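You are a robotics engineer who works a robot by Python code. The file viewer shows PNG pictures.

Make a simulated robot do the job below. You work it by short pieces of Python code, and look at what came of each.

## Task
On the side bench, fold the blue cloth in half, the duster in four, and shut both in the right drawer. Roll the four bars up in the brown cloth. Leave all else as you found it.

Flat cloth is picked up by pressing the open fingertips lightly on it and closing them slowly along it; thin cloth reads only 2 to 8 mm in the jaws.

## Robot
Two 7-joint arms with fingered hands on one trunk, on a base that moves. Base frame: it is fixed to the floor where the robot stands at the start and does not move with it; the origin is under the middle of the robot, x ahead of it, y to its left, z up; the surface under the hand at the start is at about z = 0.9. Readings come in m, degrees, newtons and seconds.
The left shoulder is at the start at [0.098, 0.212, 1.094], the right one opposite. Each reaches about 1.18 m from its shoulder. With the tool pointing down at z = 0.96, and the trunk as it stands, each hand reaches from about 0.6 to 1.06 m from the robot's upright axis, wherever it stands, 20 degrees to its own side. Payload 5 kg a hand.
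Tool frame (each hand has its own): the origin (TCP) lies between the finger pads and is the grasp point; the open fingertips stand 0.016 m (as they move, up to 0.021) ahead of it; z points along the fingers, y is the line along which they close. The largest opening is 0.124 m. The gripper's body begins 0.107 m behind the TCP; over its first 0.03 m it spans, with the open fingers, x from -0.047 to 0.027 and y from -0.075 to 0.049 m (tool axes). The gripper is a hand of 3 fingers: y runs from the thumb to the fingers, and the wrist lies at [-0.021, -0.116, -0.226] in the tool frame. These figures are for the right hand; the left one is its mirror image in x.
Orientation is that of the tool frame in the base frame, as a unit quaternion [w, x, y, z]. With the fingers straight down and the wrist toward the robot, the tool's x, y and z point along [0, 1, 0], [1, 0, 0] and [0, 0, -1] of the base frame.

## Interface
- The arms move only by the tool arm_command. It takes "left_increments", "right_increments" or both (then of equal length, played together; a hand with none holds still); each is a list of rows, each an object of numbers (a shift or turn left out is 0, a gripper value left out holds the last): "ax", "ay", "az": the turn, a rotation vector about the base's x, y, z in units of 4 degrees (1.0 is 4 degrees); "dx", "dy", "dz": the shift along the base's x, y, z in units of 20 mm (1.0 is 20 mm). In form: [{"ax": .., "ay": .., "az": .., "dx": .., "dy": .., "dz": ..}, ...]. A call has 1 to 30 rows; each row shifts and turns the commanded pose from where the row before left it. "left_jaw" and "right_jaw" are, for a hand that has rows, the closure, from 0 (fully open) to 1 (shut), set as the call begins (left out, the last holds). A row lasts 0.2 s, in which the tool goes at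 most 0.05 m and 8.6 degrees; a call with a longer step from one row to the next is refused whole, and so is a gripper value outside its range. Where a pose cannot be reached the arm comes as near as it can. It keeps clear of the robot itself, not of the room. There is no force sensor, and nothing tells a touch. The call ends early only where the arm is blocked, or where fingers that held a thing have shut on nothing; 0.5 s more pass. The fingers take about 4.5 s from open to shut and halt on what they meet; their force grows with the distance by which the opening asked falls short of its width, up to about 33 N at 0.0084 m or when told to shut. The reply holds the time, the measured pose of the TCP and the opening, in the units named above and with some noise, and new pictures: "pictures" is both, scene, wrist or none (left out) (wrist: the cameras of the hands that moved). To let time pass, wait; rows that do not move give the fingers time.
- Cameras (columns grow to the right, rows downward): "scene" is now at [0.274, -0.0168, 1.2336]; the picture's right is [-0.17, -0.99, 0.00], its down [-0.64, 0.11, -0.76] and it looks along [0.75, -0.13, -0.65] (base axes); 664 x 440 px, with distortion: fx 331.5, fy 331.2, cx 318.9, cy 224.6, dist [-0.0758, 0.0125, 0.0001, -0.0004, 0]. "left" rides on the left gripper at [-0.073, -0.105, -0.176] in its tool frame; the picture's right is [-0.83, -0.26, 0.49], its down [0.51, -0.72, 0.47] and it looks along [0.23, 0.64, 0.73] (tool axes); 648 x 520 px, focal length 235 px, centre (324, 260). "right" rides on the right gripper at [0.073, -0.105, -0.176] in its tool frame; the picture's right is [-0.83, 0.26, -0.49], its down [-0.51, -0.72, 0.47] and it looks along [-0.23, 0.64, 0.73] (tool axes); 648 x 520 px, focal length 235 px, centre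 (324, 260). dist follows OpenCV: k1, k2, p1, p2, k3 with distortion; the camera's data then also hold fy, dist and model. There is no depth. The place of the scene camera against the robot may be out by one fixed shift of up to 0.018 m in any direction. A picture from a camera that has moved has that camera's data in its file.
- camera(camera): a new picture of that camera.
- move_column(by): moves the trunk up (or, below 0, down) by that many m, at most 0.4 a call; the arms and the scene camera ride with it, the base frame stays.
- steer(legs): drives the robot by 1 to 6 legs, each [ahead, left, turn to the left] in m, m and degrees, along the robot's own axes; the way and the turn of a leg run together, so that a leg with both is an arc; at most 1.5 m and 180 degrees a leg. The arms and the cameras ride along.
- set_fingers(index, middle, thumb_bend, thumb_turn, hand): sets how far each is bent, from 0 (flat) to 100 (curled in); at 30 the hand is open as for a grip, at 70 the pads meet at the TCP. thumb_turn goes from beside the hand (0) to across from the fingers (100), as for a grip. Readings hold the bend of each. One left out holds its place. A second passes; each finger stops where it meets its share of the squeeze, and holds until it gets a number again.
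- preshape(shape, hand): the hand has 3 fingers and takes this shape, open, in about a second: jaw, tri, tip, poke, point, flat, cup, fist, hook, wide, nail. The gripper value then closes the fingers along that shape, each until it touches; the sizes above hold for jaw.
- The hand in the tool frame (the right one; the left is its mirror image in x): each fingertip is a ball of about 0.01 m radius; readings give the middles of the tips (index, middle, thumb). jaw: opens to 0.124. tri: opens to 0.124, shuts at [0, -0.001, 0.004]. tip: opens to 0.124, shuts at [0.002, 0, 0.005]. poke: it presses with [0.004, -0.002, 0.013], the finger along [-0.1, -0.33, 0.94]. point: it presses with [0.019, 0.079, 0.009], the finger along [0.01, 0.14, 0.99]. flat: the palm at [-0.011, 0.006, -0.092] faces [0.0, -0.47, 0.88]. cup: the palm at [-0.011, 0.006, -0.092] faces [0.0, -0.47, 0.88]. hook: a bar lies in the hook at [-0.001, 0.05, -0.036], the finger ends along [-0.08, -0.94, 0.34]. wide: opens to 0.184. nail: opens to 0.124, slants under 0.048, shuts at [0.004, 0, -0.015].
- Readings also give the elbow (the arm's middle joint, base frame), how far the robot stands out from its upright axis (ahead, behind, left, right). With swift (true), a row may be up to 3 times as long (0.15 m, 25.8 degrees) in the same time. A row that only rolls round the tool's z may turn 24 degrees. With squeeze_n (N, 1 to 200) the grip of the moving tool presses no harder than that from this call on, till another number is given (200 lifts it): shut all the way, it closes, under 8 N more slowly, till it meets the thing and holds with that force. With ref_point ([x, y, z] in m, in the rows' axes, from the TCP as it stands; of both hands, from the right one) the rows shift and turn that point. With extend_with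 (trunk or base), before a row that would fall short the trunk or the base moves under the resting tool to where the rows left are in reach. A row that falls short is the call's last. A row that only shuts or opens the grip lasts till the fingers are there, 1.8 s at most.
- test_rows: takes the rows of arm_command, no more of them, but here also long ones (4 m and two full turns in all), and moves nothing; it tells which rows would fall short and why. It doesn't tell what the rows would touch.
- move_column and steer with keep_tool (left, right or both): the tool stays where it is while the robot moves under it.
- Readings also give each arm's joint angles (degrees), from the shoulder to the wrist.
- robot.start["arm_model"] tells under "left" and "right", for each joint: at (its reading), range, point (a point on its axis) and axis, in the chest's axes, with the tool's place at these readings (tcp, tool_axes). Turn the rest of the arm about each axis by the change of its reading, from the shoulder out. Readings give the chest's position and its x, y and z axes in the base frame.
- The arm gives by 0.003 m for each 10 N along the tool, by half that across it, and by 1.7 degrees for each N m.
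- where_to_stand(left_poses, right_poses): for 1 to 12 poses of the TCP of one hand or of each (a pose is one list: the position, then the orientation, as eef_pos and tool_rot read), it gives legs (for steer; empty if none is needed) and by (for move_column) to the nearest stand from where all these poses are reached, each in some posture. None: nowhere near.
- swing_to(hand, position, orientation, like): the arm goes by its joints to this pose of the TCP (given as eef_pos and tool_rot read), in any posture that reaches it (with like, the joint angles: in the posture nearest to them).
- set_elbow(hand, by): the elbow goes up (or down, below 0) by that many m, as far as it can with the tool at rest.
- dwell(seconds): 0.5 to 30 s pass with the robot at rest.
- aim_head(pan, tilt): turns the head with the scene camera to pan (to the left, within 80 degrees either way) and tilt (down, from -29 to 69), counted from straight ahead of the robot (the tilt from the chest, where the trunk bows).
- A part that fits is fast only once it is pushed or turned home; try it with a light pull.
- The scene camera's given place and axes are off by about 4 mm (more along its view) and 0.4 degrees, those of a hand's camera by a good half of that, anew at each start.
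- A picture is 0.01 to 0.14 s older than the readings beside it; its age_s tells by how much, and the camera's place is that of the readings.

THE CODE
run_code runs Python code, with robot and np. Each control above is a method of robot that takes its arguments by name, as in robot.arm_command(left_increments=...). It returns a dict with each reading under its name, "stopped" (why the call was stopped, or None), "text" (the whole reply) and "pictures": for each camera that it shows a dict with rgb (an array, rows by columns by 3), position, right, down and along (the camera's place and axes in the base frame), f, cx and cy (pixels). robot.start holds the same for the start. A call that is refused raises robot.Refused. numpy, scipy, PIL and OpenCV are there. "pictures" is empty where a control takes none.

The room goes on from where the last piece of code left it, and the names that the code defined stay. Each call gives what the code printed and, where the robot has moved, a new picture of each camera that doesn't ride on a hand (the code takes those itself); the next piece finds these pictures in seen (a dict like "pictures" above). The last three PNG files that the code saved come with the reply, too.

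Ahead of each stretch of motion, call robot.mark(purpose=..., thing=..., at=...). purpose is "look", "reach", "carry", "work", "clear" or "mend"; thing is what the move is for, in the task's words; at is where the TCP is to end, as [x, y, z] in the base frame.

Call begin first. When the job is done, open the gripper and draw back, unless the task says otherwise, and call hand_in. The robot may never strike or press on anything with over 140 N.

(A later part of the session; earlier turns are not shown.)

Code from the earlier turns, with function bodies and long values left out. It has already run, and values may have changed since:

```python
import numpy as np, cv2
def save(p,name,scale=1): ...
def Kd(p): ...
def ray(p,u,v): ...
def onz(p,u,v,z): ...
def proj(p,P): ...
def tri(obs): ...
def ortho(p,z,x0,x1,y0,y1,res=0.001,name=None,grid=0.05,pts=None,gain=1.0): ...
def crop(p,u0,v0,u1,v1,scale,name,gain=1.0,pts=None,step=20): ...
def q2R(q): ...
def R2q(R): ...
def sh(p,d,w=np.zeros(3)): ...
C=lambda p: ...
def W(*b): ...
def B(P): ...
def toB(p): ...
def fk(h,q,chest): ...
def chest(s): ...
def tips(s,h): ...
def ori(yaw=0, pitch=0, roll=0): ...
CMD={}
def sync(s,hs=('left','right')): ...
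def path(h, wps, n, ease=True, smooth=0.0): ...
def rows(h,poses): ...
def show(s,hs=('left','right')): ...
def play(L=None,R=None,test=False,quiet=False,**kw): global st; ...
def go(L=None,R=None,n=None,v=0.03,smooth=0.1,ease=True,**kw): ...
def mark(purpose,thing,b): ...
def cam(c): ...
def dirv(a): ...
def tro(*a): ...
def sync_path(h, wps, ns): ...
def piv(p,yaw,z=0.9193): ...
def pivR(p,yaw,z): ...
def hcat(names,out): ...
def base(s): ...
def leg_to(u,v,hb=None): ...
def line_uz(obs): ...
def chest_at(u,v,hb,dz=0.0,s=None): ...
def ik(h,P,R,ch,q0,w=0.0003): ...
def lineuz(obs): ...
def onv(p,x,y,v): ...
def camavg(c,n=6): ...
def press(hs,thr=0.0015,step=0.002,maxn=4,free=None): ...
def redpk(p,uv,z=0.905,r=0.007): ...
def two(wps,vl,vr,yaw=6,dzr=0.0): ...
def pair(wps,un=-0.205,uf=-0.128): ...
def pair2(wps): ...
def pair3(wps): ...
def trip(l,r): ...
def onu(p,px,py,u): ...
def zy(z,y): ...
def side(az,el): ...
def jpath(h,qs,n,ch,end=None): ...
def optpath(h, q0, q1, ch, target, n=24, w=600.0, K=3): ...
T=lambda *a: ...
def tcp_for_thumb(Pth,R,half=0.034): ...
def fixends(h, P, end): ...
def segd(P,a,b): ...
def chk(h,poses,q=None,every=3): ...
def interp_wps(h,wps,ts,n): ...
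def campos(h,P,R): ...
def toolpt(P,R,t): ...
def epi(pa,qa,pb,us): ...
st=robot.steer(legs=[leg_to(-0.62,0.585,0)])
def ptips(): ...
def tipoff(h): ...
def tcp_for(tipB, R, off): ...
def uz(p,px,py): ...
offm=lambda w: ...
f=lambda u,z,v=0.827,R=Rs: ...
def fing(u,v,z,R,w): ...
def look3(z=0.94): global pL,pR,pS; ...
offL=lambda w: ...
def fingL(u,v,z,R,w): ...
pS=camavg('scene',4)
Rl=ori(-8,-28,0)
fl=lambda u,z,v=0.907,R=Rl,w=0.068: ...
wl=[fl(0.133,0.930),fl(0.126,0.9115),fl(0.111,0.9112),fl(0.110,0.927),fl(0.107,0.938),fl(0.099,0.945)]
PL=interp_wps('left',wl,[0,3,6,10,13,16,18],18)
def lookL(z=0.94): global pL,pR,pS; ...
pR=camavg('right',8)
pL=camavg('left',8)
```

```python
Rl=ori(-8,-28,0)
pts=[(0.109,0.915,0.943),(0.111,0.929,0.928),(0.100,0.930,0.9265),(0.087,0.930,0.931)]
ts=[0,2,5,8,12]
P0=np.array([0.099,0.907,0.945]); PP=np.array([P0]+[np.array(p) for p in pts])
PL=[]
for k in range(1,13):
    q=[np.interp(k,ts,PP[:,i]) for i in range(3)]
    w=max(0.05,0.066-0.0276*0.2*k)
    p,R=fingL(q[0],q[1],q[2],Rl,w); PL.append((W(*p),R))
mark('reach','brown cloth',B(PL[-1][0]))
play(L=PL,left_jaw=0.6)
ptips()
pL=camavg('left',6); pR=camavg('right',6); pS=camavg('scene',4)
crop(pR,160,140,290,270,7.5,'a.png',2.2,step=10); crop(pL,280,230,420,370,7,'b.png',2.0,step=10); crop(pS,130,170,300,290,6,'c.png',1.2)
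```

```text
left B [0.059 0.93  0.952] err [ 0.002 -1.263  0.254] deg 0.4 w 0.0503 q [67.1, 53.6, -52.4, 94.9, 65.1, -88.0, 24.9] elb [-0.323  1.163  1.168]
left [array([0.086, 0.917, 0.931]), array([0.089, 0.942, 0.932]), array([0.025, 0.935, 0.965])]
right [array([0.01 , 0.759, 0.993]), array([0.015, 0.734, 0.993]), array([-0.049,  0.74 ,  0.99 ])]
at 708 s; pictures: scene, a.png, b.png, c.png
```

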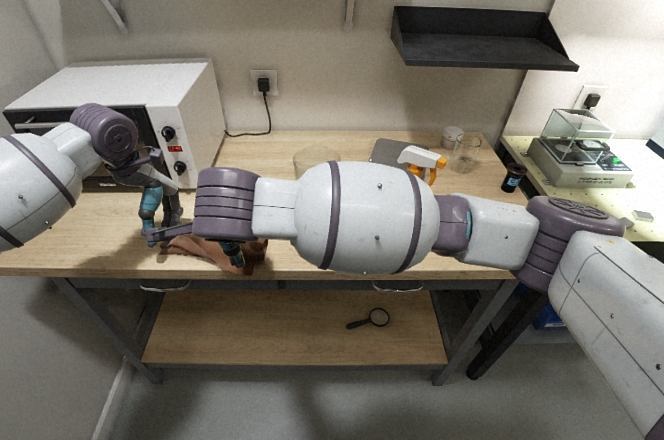

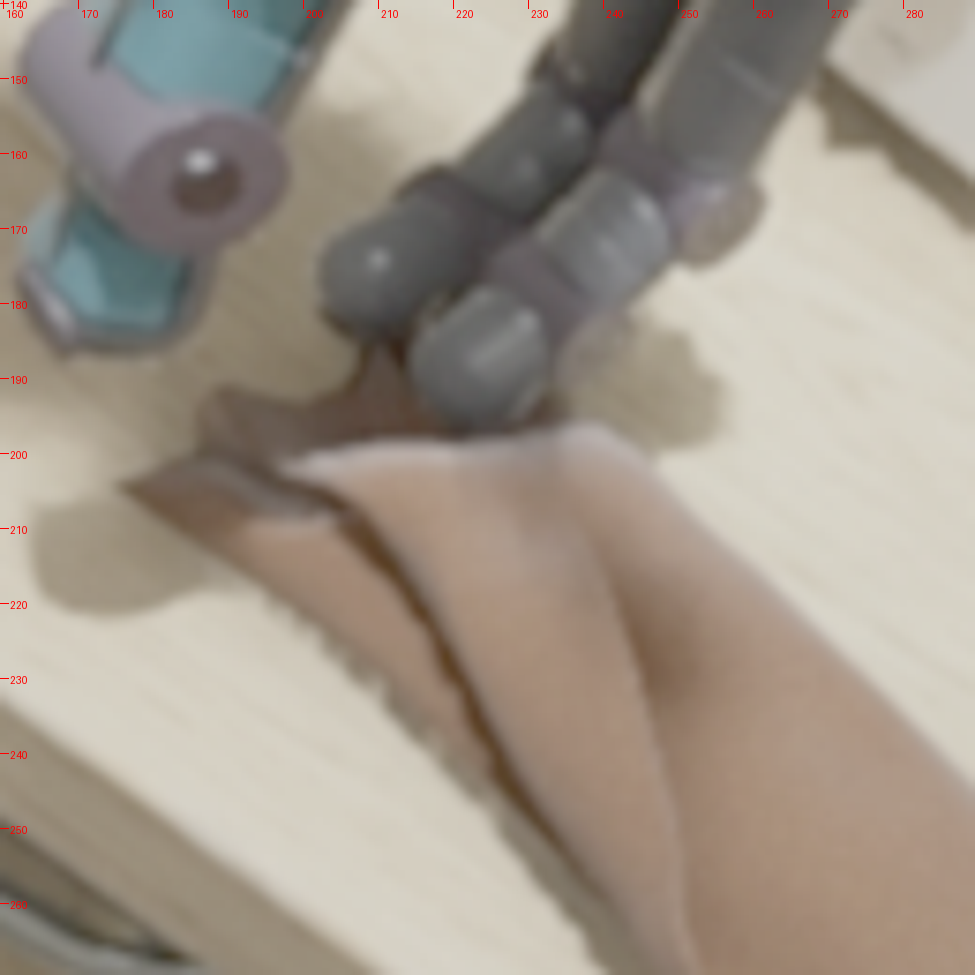

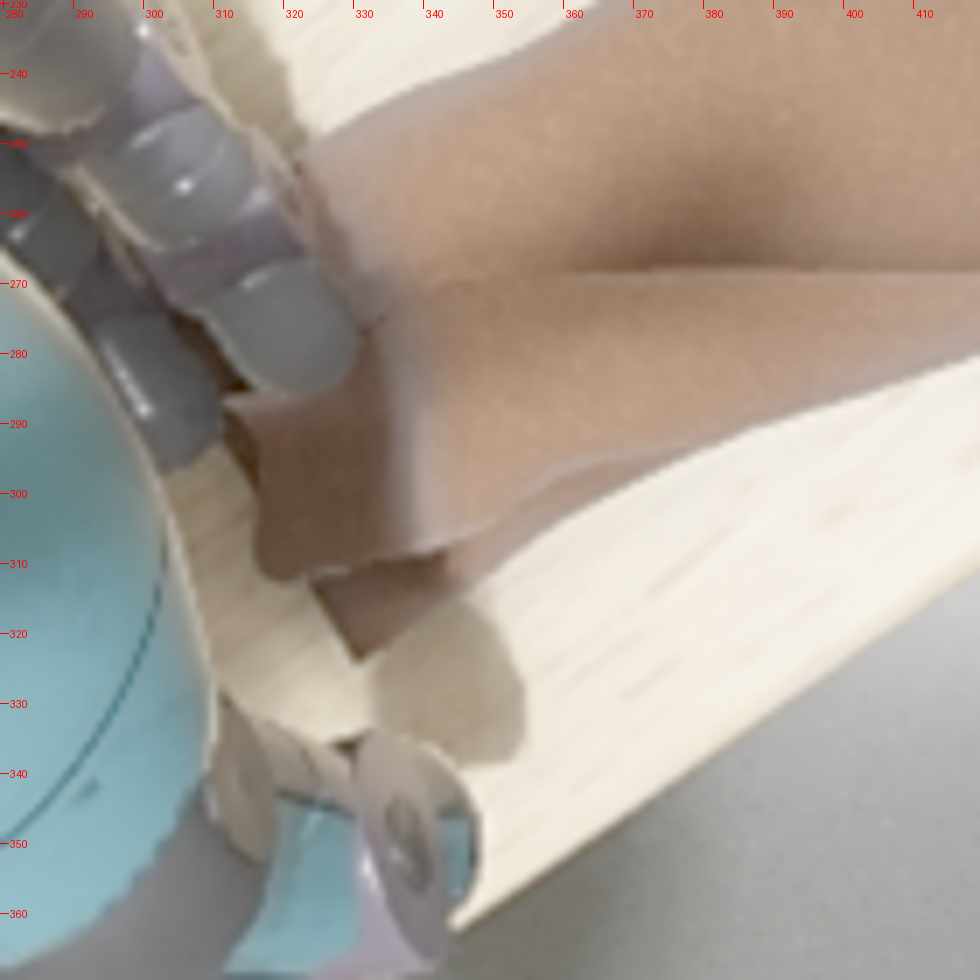

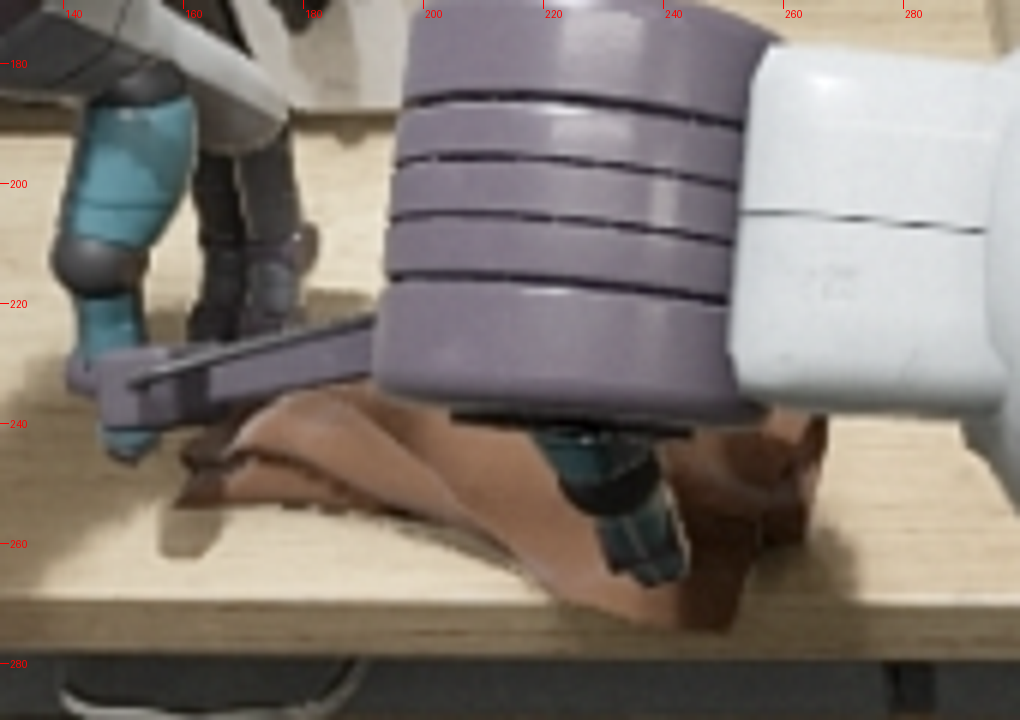

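```python
wl=[fingL(0.062,0.928,0.931,ori(-8,-25,0),0.05),fingL(0.040,0.925,0.929,ori(-8,-20,0),0.05),fingL(0.020,0.921,0.923,ori(-8,-15,0),0.05)]
PL=interp_wps('left',wl,[0,5,10,15],15)
print([round(float(np.linalg.norm(campos('left',B(a[0]),a[1])-campos('right',B(CMD['right'][0]),CMD['right'][1]))),3) for a in PL])
mark('work','brown cloth',wl[-1][0])
play(L=PL)
ptips()
lookL(0.93)
```

```text
[0.186, 0.18, 0.173, 0.166, 0.159, 0.152, 0.145, 0.138, 0.131, 0.124, 0.118, 0.112, 0.107, 0.101, 0.097]
left B [-0.012  0.922  0.936] err [ 0.115 -1.113 -0.088] deg 0.2 w 0.0503 q [55.5, 65.2, -49.5, 114.2, 57.5, -73.6, 35.4] elb [-0.414  1.219  1.183]
left [array([0.019, 0.909, 0.922]), array([0.021, 0.933, 0.924]), array([-0.048,  0.927,  0.942])]
right [array([0.01 , 0.759, 0.993]), array([0.014, 0.734, 0.993]), array([-0.049,  0.74 ,  0.99 ])]
at 711 s; pictures: scene, a.png, b.png, c.png
```

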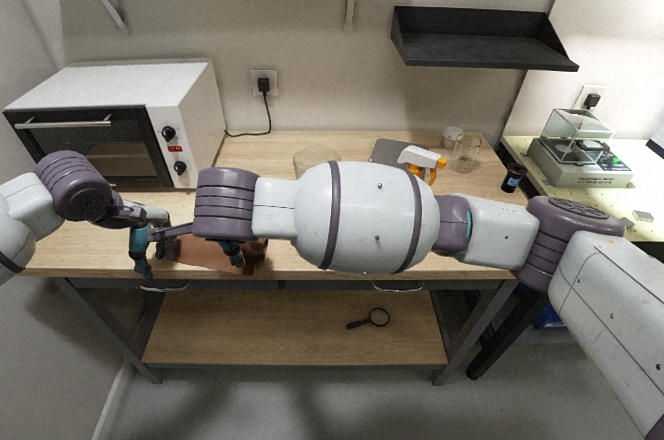

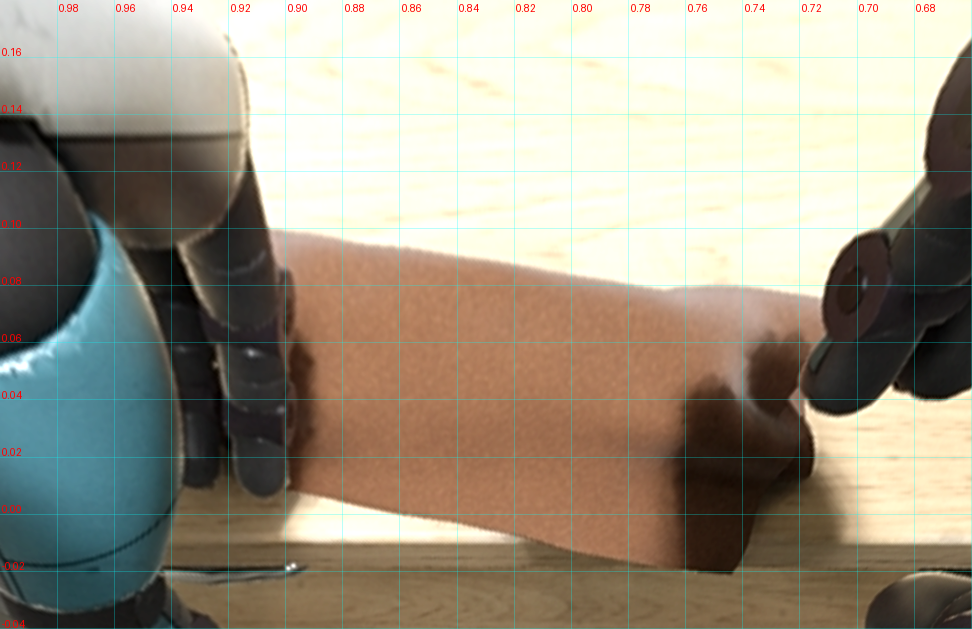

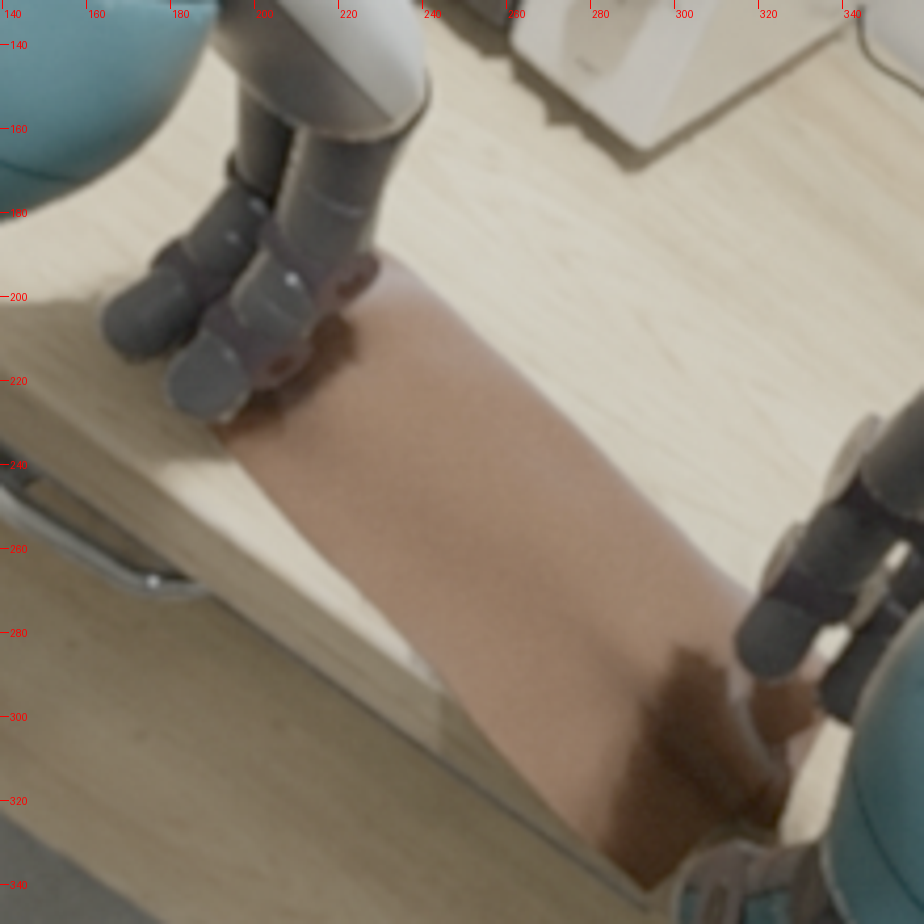

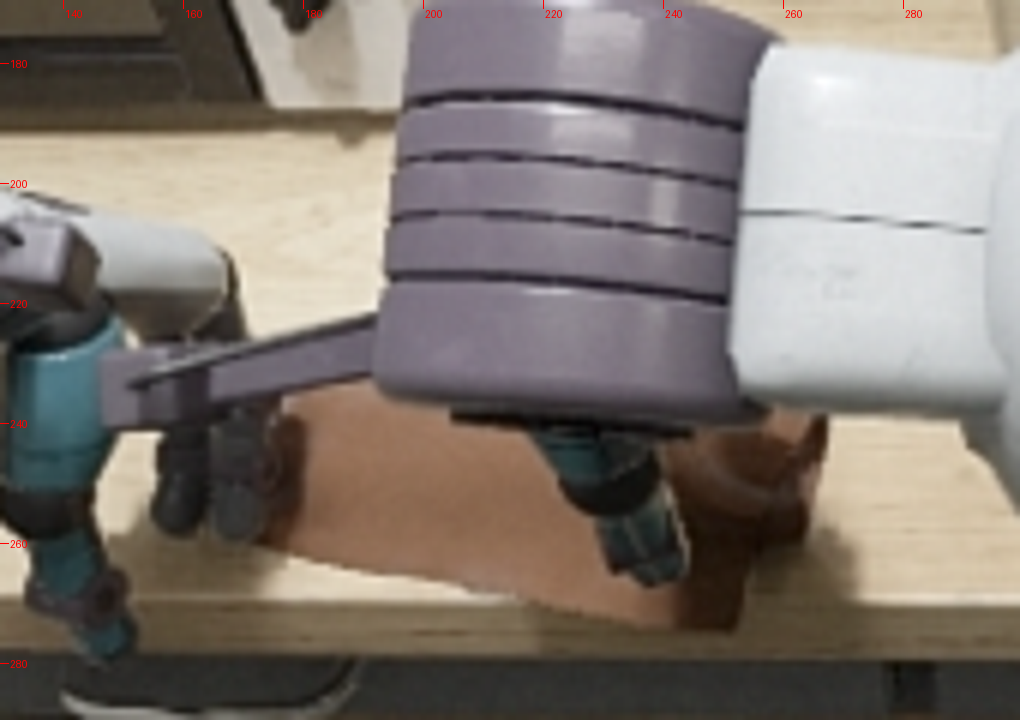

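```python
Rt=ori(-9.5,0,16); print(np.round(B(W(0,0,0)+Rt.apply([0,1,0])),3), np.round(B(W(0,0,0)+ori(-9.5,30,16).apply([0,1,0])),3))
cl=B(CMD['left'][0]); cr=B(CMD['right'][0])
RL=ori(-9.5,0,-16); RR=ori(-9.5,0,16)
wl=[(cl+[-0.006,0.002,0.018],ori(-8,-13,-2)),((0.01,0.908,0.982),ori(-9,-6,-9)),((0.072,0.884,0.985),RL)]
wr=[(cr+[0.012,0.004,0],ori(6,3,4)),((0.022,0.758,0.992),ori(-2,1,11)),((0.050,0.772,0.985),RR)]
PL=interp_wps('left',wl,[0,2,5,10],10); PR=interp_wps('right',wr,[0,2,5,10],10)
print([round(float(np.linalg.norm(campos('left',B(a[0]),a[1])-campos('right',B(b[0]),b[1]))),3) for a,b in zip(PL,PR)])
qL=chk('left',PL,every=5); qR=chk('right',PR,every=5)
print('grip and tuck poses')
for yaw in (-9.5,0,4):
    q=chk('left',[(W(0.075,0.884,0.92),RL),(W(0.10,0.884,0.95),ori((yaw-9.5)/2,15,-16)),(W(0.15,0.884,0.955),ori(yaw,30,-16))],q=qL,every=3)
    q=chk('right',[(W(0.058,0.774,0.92),RR),(W(0.10,0.774,0.95),ori((yaw-9.5)/2,15,16)),(W(0.15,0.774,0.955),ori(yaw,30,16))],q=qR,every=3)
play(L=PL,R=PR,test=True)
```

```text
[ 0.986 -0.165 -0.   ] [ 0.854 -0.143  0.5  ]
[0.087, 0.08, 0.077, 0.076, 0.078, 0.076, 0.075, 0.073, 0.072, 0.071]
l [0.01  0.908 0.982] [ 54.  69. -45. 115.  63. -62.  36.] 0.0 elb [-0.435  1.232  1.2  ] wr [-0.072  0.978  1.212] bottle 0.545
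l [0.072 0.884 0.985] [ 54.  63. -44. 108.  65. -55.  32.] 0.0 elb [-0.408  1.212  1.171] wr [-0.029  0.985  1.196] bottle 0.510
r [0.022 0.758 0.992] [ 78.  17. -77. 109.  29. -89.  88.] 0.0 elb [-0.163  0.266  1.132] wr [-0.1    0.698  1.207] bottle 0.246
r [0.05  0.772 0.985] [ 76.  15. -75. 104.  26. -88.  94.] 0.0 elb [-0.166  0.283  1.118] wr [-0.078  0.71   1.196] bottle 0.244
grip and tuck poses
l [0.15  0.884 0.955] [ 40.  58. -36. 102.  44. -22.  32.] 0.0 elb [-0.439  1.189  1.103] wr [-0.039  1.     1.08 ] bottle 0.515
r [0.15  0.774 0.955] [ 76.  13. -87.  95.  -8. -77. 101.] 0.0 elb [-0.17   0.296  1.107] wr [-0.067  0.726  1.08 ] bottle 0.246
l [0.15  0.884 0.955] [ 33.  52. -27. 106.  24. -32.  47.] 0.0 elb [-0.453  1.161  1.055] wr [-0.056  0.967  1.08 ] bottle 0.515
r [0.15  0.774 0.955] [ 75.  17. -85.  96.  -6. -66.  96.] 0.0 elb [-0.177  0.266  1.107] wr [-0.056  0.691  1.08 ] bottle 0.240
l [0.15  0.884 0.955] [ 32.  49. -25. 108.  18. -36.  52.] 0.0 elb [-0.456  1.15   1.04 ] wr [-0.061  0.952  1.08 ] bottle 0.515
r [0.15  0.774 0.955] [ 75.  18. -85.  97.  -5. -61.  94.] 0.0 elb [-0.18   0.254  1.107] wr [-0.05   0.677  1.08 ] bottle 0.236
every row is in reach
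left fingertips at the last pose, as now bent (base frame): [[0.692, 0.401, 0.983], [0.698, 0.423, 0.977], [0.627, 0.431, 0.982]]
right fingertips at the last pose, as now bent (base frame): [[0.65, 0.315, 0.984], [0.643, 0.292, 0.977], [0.59, 0.326, 0.983]]
at 711 s; pictures: scene
```

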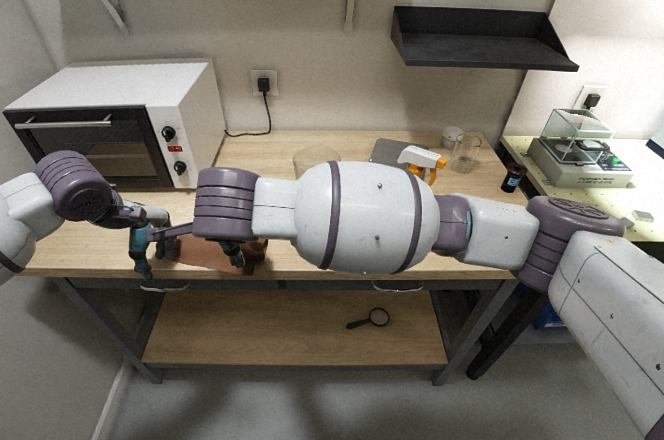

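```python
print([j['range'] for j in robot.start['arm_model']['right']['joints']] if 'joints' in robot.start['arm_model']['right'] else robot.start['arm_model']['right'].keys())
mark('reach','brown cloth with the four bars',(0.072,0.884,0.985))
play(L=PL,R=PR,left_jaw=0.55,right_jaw=0.43)
ptips()
pL=camavg('left',6); pR=camavg('right',6); pS=camavg('scene',4)
print(pL['position'],pR['position'])
ortho(pL,0.92,-0.04,0.16,0.68,0.98,0.0003,'a.png',grid=0.02,gain=1.3)
ortho(pR,0.92,-0.04,0.16,0.68,0.98,0.0003,'b.png',grid=0.02,gain=1.8); crop(pS,130,170,300,290,6,'c.png',1.2)
```

```text
dict_keys(['at', 'range', 'point', 'axis', 'slides', 'tcp', 'tool_axes'])
left B [0.072 0.883 0.986] err [ 0.478 -0.517  0.9  ] deg 0.1 w 0.055 q [54.4, 63.3, -44.0, 108.0, 65.6, -55.0, 32.4] elb [-0.408  1.212  1.173]
right B [0.047 0.772 0.986] err [-2.742 -0.476  0.5  ] deg 0.3 w 0.0678 q [75.7, 14.9, -75.0, 104.6, 26.1, -88.4, 93.6] elb [-0.168  0.282  1.116]
left [array([0.107, 0.869, 0.984]), array([0.111, 0.892, 0.978]), array([0.034, 0.889, 0.982])]
right [array([0.092, 0.774, 0.983]), array([0.088, 0.751, 0.976]), array([0.001, 0.78 , 0.981])]
[-0.035  0.88   1.175] [-0.052  0.81   1.176]
at 714 s; pictures: scene, a.png, b.png, c.png
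```

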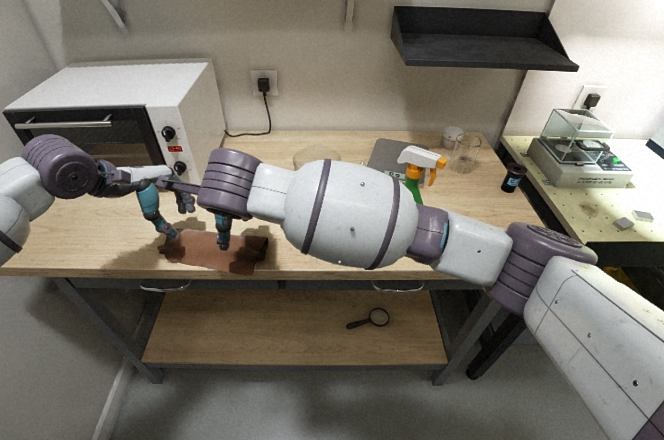

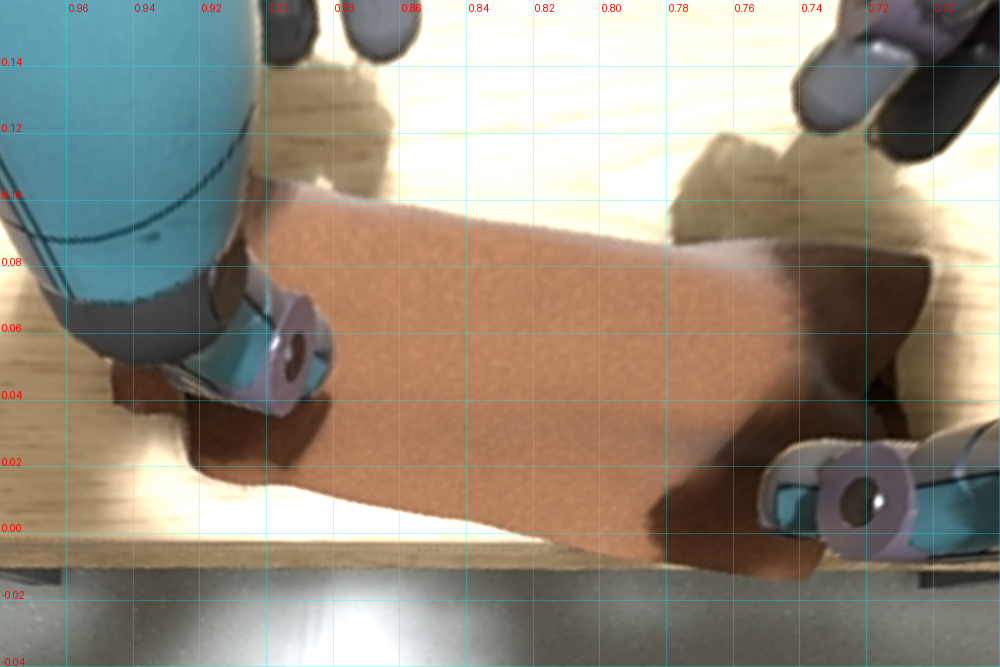

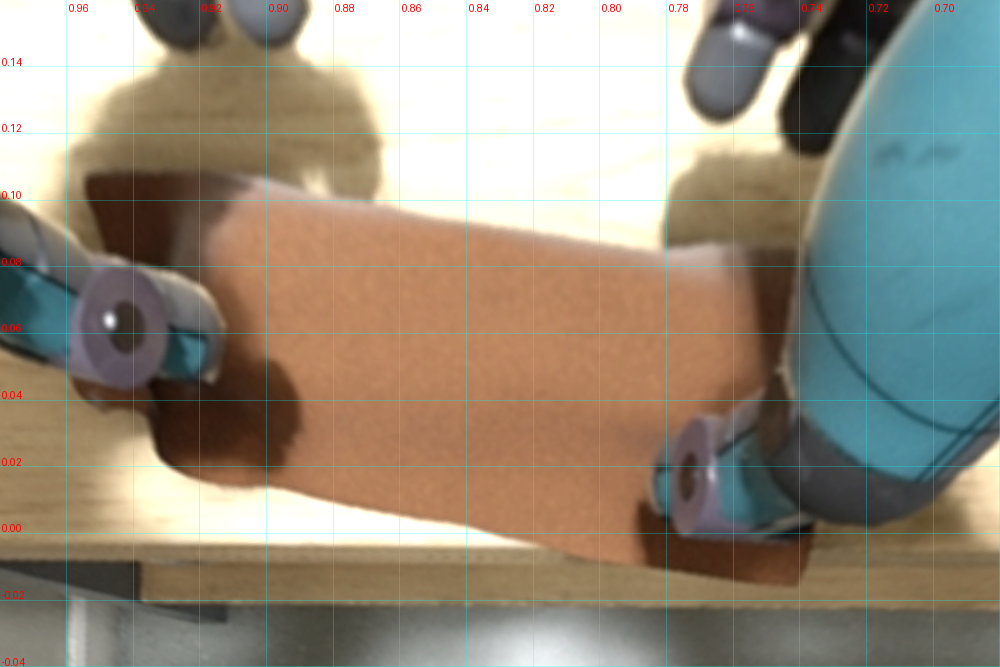

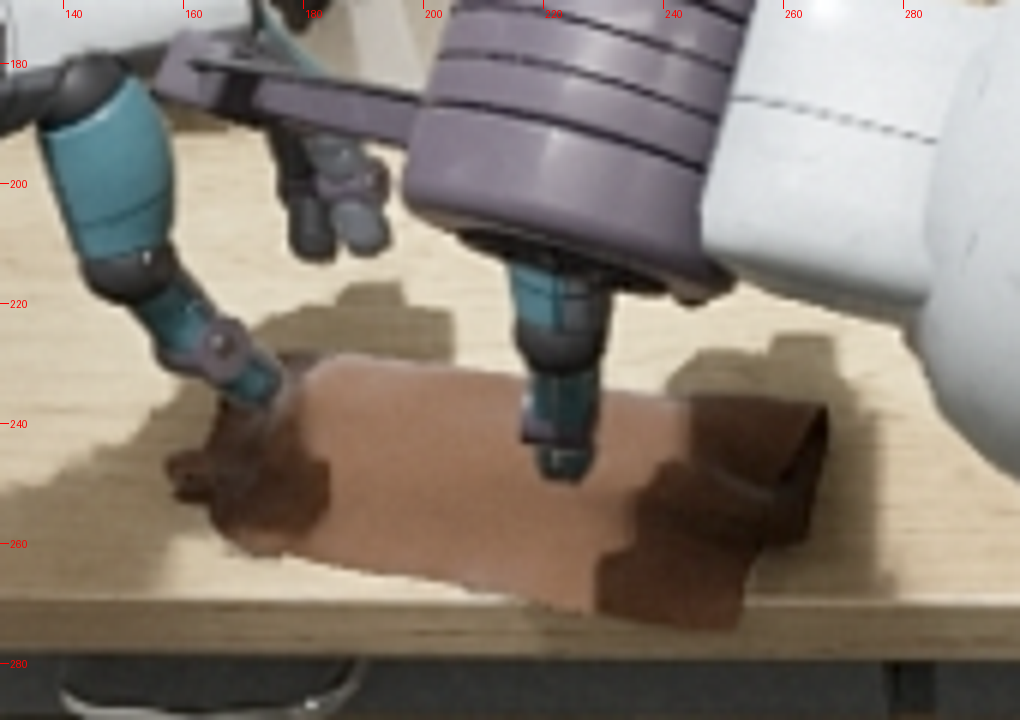

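```python
print(np.round(robot.start['arm_model']['right']['range']),np.round(robot.start['arm_model']['left']['range']))
a=proj(pL,(0.03,0.92,0.91)).astype(int); b=proj(pR,(0.03,0.92,0.91)).astype(int)
crop(pL,a[0]-45,a[1]-45,a[0]+45,a[1]+45,9,'a.png',2.4,step=10); crop(pR,b[0]-45,b[1]-55,b[0]+55,b[1]+35,9,'b.png',2.8,step=10)
pS=camavg('scene',10); crop(pS,150,220,210,275,14,'c.png',2.0,step=10)
```

```text
[[ -66.  170.]
 [ -23.  147.]
 [-147.  147.]
 [   2.  144.]
 [-164.  164.]
 [-115.  115.]
 [-172.  172.]] [[ -66.  170.]
 [ -23.  147.]
 [-147.  147.]
 [   2.  144.]
 [-164.  164.]
 [-115.  115.]
 [-172.  172.]]
at 714 s; pictures: a.png, b.png, c.png
```

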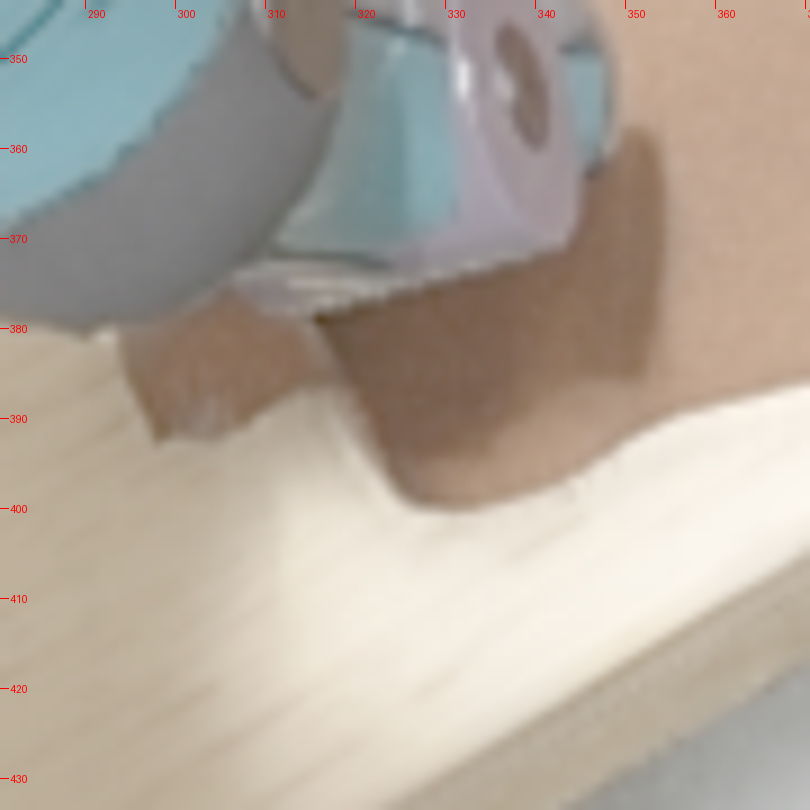

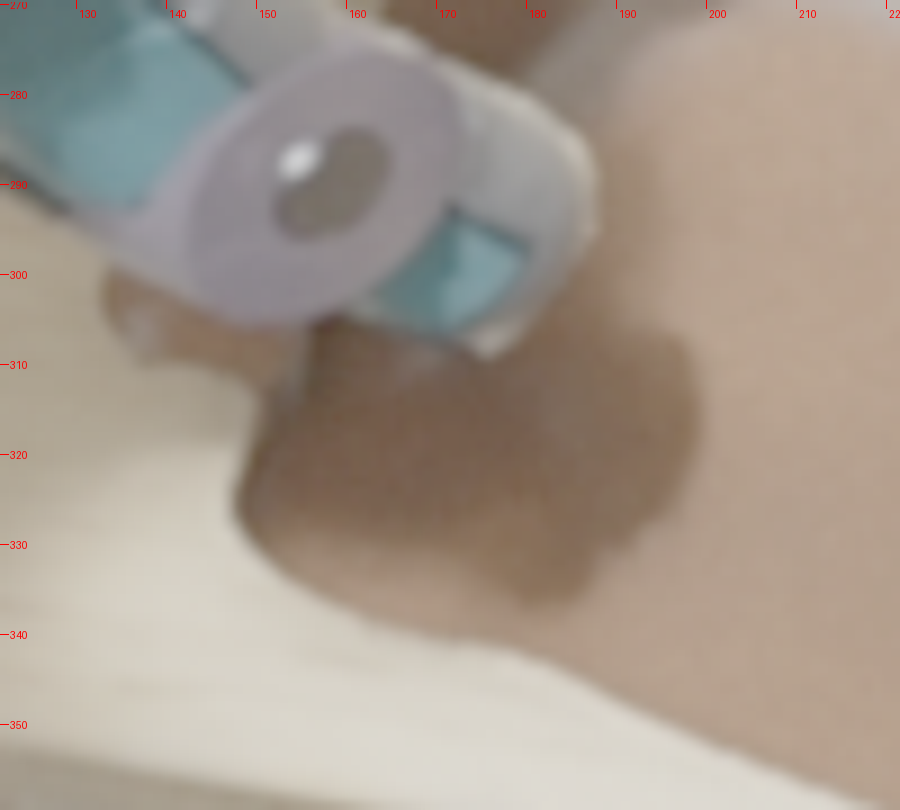

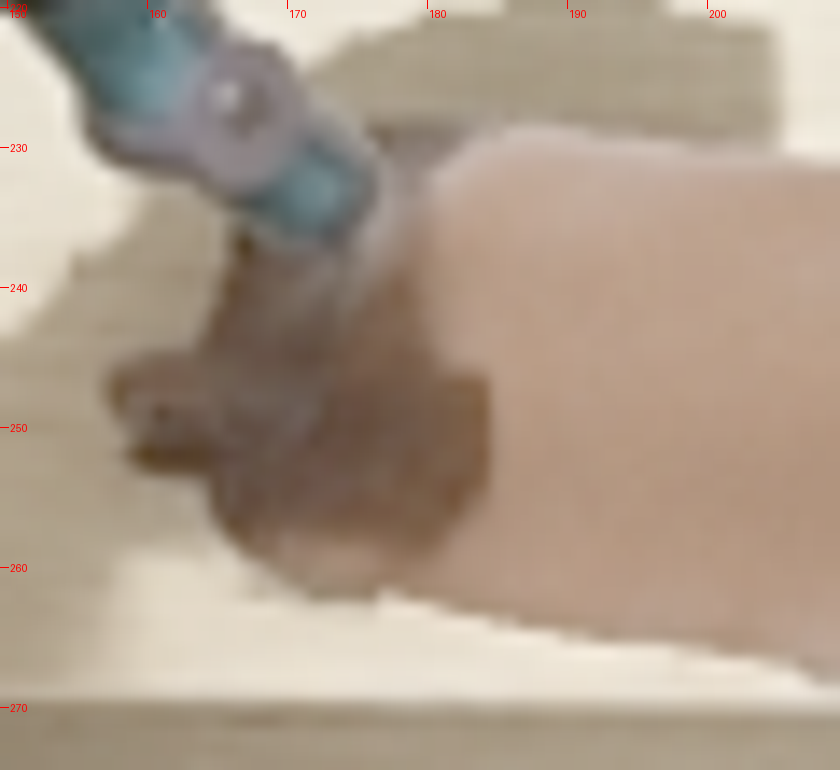

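```python
RL=ori(-9.5,0,-17.5); RR=ori(-9.5,0,17.5)
# TCP z such that the thumb centre reads 0.9165
oT=np.array([0,-0.028,0.004])
zg=0.9165-(B(W(0,0,0)+RL.apply(oT))[2]); print(zg)
l0=(0.0735,0.8825,zg+0.018-0.0007); r0=(0.0615,0.7865,zg+0.016-0.0012)
PL=path('left',[((0.0735,0.8825,0.965),RL),(l0,RL)],6,smooth=0.1); PR=path('right',[((0.0615,0.7865,0.965),RR),(r0,RR)],6,smooth=0.1)
print([round(float(np.linalg.norm(campos('left',B(a[0]),a[1])-campos('right',B(b[0]),b[1]))),3) for a,b in zip(PL,PR)])
mark('reach','brown cloth with the four bars',(0.076,0.882,zg))
play(L=PL,R=PR)
ptips()
pL=camavg('left',4); pR=camavg('right',4); pS=camavg('scene',4)
ortho(pL,0.925,-0.04,0.16,0.68,0.98,0.0003,'a.png',grid=0.02,gain=1.5)
ortho(pR,0.925,-0.04,0.16,0.68,0.98,0.0003,'b.png',grid=0.02,gain=2.0); crop(pS,130,170,300,290,6,'c.png',1.2)
```

```text
0.9203148678029929
[0.069, 0.066, 0.064, 0.063, 0.063, 0.063]
left B [0.073 0.881 0.938] err [-0.426 -1.35   0.385] deg 0.3 w 0.055 q [51.3, 61.8, -44.7, 105.2, 65.1, -50.7, 30.8] elb [-0.412  1.205  1.154]
right B [0.058 0.786 0.936] err [-3.142 -0.223  0.585] deg 0.1 w 0.0678 q [73.0, 13.8, -76.8, 100.1, 22.4, -82.8, 94.7] elb [-0.178  0.291  1.093]
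left [array([0.107, 0.866, 0.936]), array([0.111, 0.889, 0.929]), array([0.034, 0.887, 0.934])]
right [array([0.103, 0.789, 0.933]), array([0.1  , 0.766, 0.926]), array([0.013, 0.795, 0.931])]
at 716 s; pictures: scene, a.png, b.png, c.png
```

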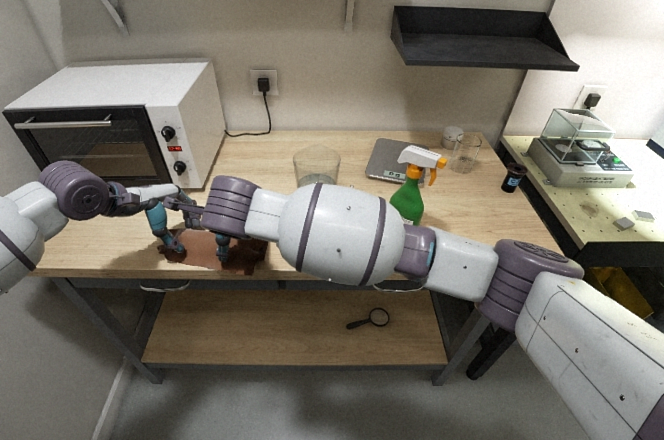

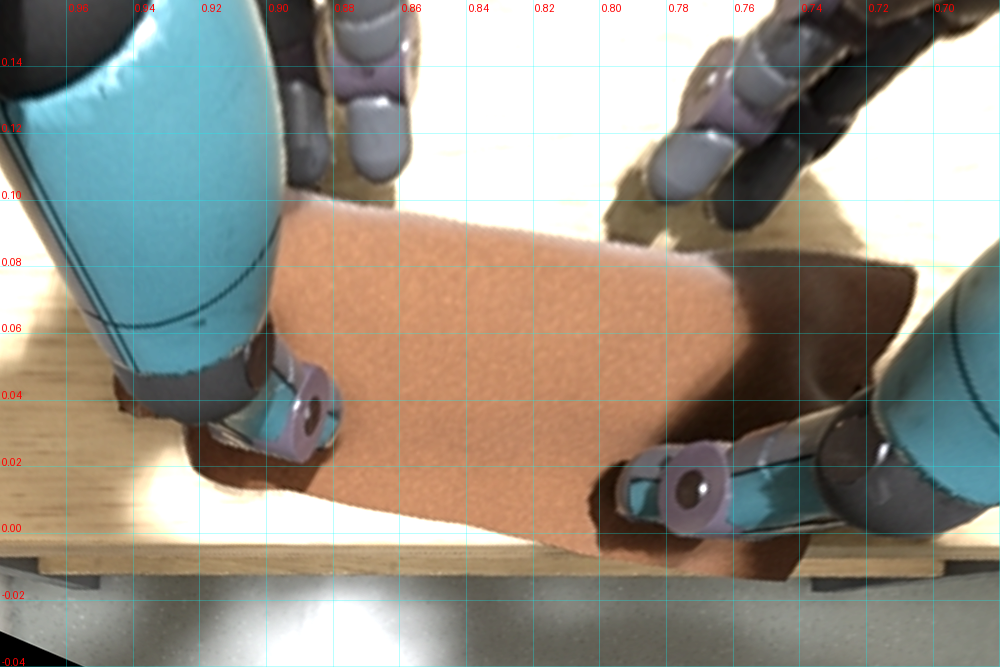

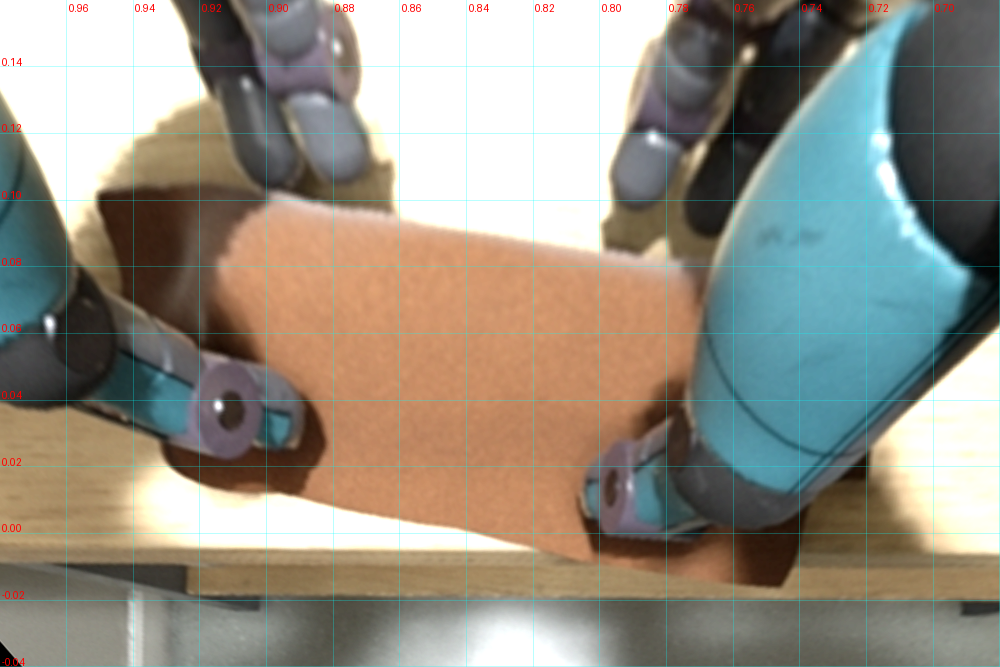

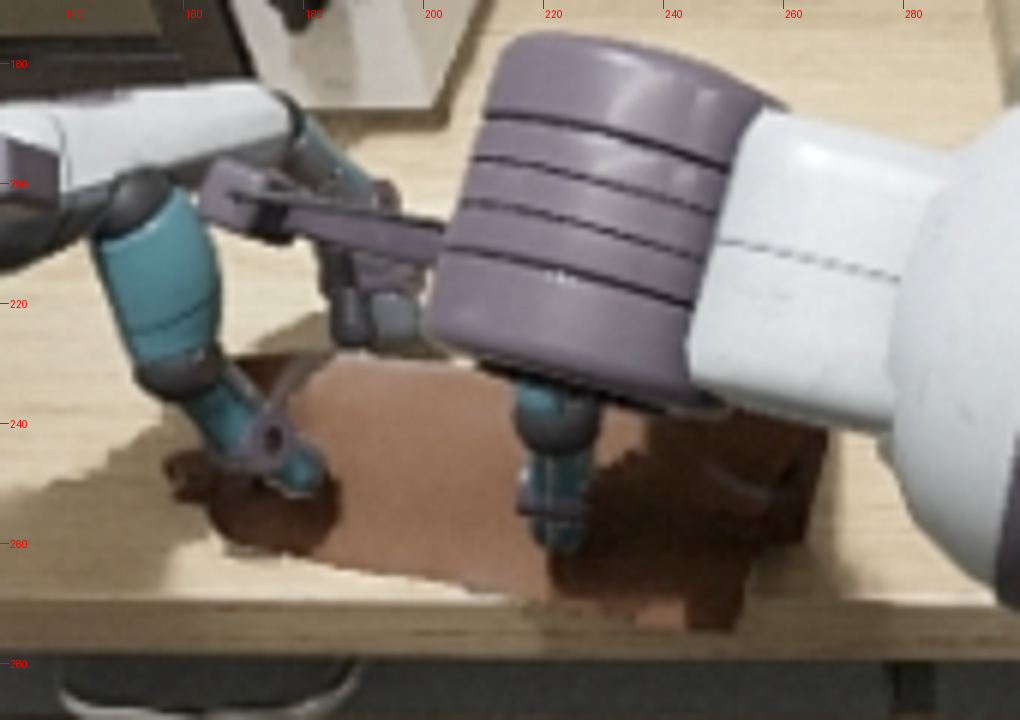

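```python
wl=[((0.0795,0.8815,zg-0.0007),RL),((0.0775,0.882,zg-0.0007),RL),((0.0775,0.882,zg-0.0007),RL)]
wr=[((0.0655,0.786,zg-0.0010),RR),((0.0655,0.786,zg-0.0010),RR),((0.0655,0.786,zg-0.0010),RR)]
play(L=interp_wps('left',wl,[0,3,6,10],10),R=interp_wps('right',wr,[0,4,7,10],10),left_jaw=1,right_jaw=1,squeeze_n=16)
ptips()
pL=camavg('left',4); pR=camavg('right',4); pS=camavg('scene',4)
ortho(pL,0.925,-0.04,0.16,0.68,0.98,0.0003,'a.png',grid=0.02,gain=1.5)
ortho(pR,0.925,-0.04,0.16,0.68,0.98,0.0003,'b.png',grid=0.02,gain=2.0); crop(pS,130,170,300,290,6,'c.png',1.2)
```

```text
left B [0.077 0.88  0.92 ] err [-0.051 -1.532  0.685] deg 0.2 w 0.0248 q [50.5, 60.8, -45.1, 103.6, 64.4, -49.5, 30.0] elb [-0.409  1.201  1.145]
right B [0.063 0.785 0.921] err [-2.109 -0.699  2.085] deg 0.1 w 0.0218 q [72.8, 13.9, -77.8, 98.7, 21.8, -81.0, 95.0] elb [-0.179  0.291  1.091]
left [array([0.097, 0.867, 0.918]), array([0.101, 0.891, 0.911]), array([0.052, 0.884, 0.916])]
right [array([0.083, 0.792, 0.919]), array([0.08 , 0.769, 0.912]), array([0.034, 0.792, 0.917])]
at 718 s; pictures: scene, a.png, b.png, c.png
```

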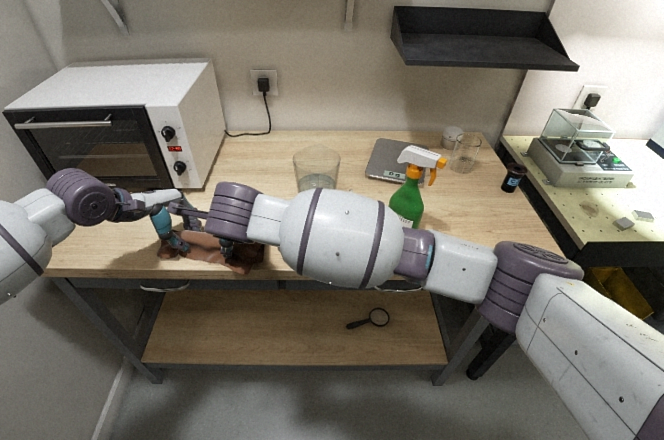

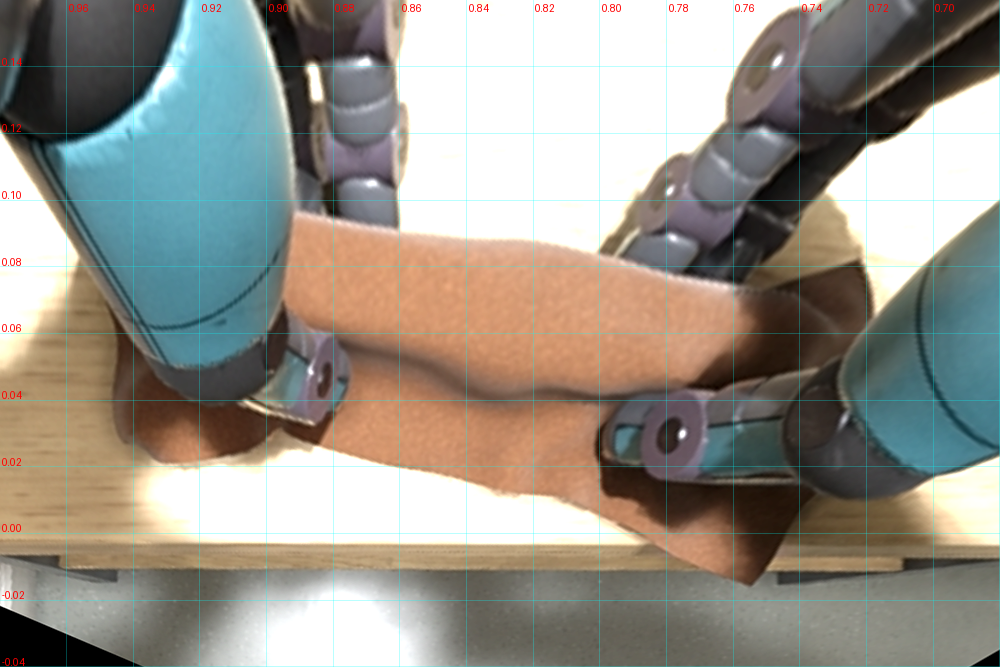

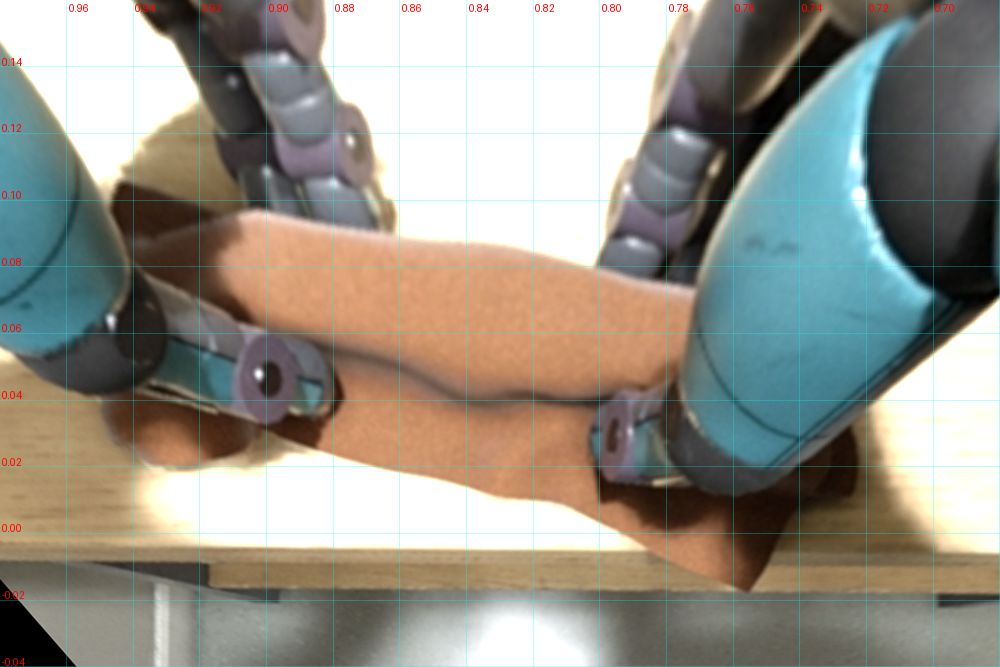

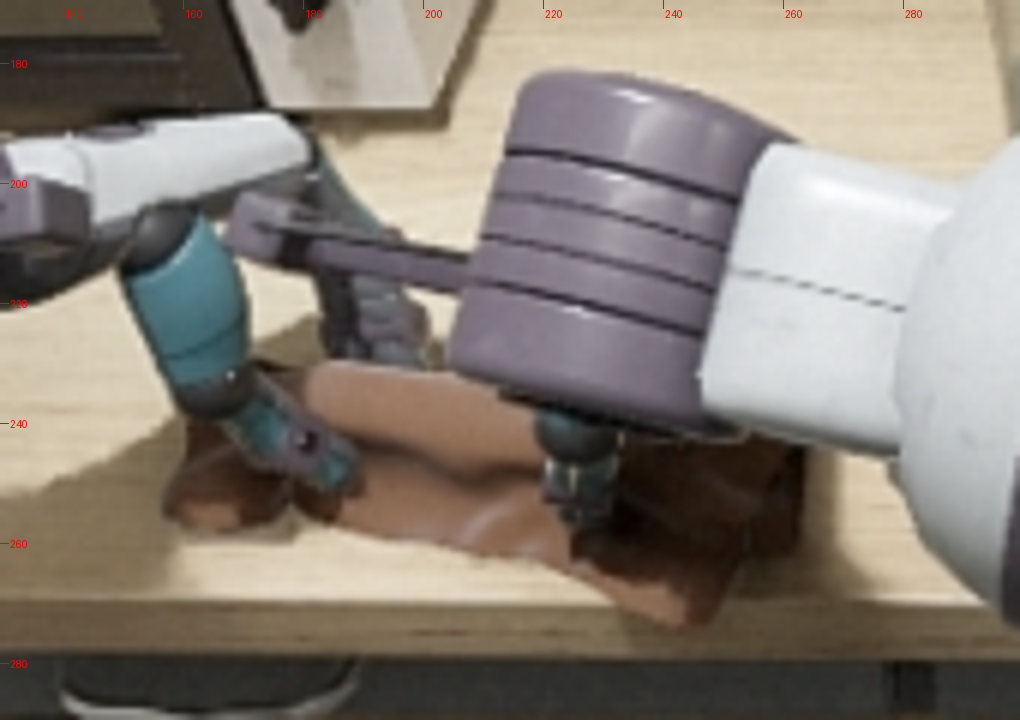

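```python
G0={h:(B(CMD[h][0]).copy(),CMD[h][1]) for h in ('left','right')}
C0=(G0['left'][0]+G0['right'][0])/2; print(C0)
def Wv(v): return W(*v)-W(0,0,0)
Rb0=ori(-9.5,0,0)
def bundle(c,yaw,pitch):
    D=ori(yaw,pitch,0)*Rb0.inv()
    return {h:(W(*c)+D.apply(Wv(G0[h][0]-C0)),D*G0[h][1]) for h in G0}
def bpath(keys,ts,n):
    K=np.array(keys,float); L=[];R=[]
    for k in range(1,n+1):
        t=k/n*ts[-1]; x=[np.interp(t,ts,K[:,i]) for i in range(5)]
        b=bundle(x[:3],x[3],x[4]); L.append(b['left']); R.append(b['right'])
    return L,R
k0=[*C0,-9.5,0]; k1=[C0[0]+0.002,C0[1],C0[2]+0.008,-9.5,0]; k2=[C0[0]+0.018,C0[1],C0[2]+0.032,-8,6]
PL,PR=bpath([k0,k1,k2],[0,3,7],7)
mark('carry','brown cloth with the four bars',(0.125,C0[1],0.923))
play(L=PL,R=PR)
ptips()
def lookB():
    global pL,pR,pS
    pL=camavg('left',4); pR=camavg('right',4); pS=camavg('scene',4)
    crop(pL,230,150,648,470,2.4,'a.png',1.5); crop(pR,10,130,430,450,2.4,'b.png',2.0); crop(pS,130,160,300,290,6,'c.png',1.2)
lookB()
```

```text
[0.071 0.834 0.919]
left B [0.094 0.881 0.952] err [-0.086 -1.491  0.395] deg 0.3 w 0.0246 q [50.3, 62.0, -43.8, 105.9, 60.4, -45.5, 33.7] elb [-0.415  1.207  1.153]
right B [0.082 0.785 0.953] err [-2.384 -0.699  1.175] deg 0.3 w 0.0193 q [74.3, 14.2, -77.9, 100.0, 18.0, -80.5, 93.9] elb [-0.173  0.288  1.103]
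left [array([0.115, 0.868, 0.952]), array([0.118, 0.892, 0.945]), array([0.07 , 0.882, 0.945])]
right [array([0.1  , 0.792, 0.952]), array([0.099, 0.769, 0.945]), array([0.055, 0.79 , 0.947])]
at 721 s; pictures: scene, a.png, b.png, c.png
```

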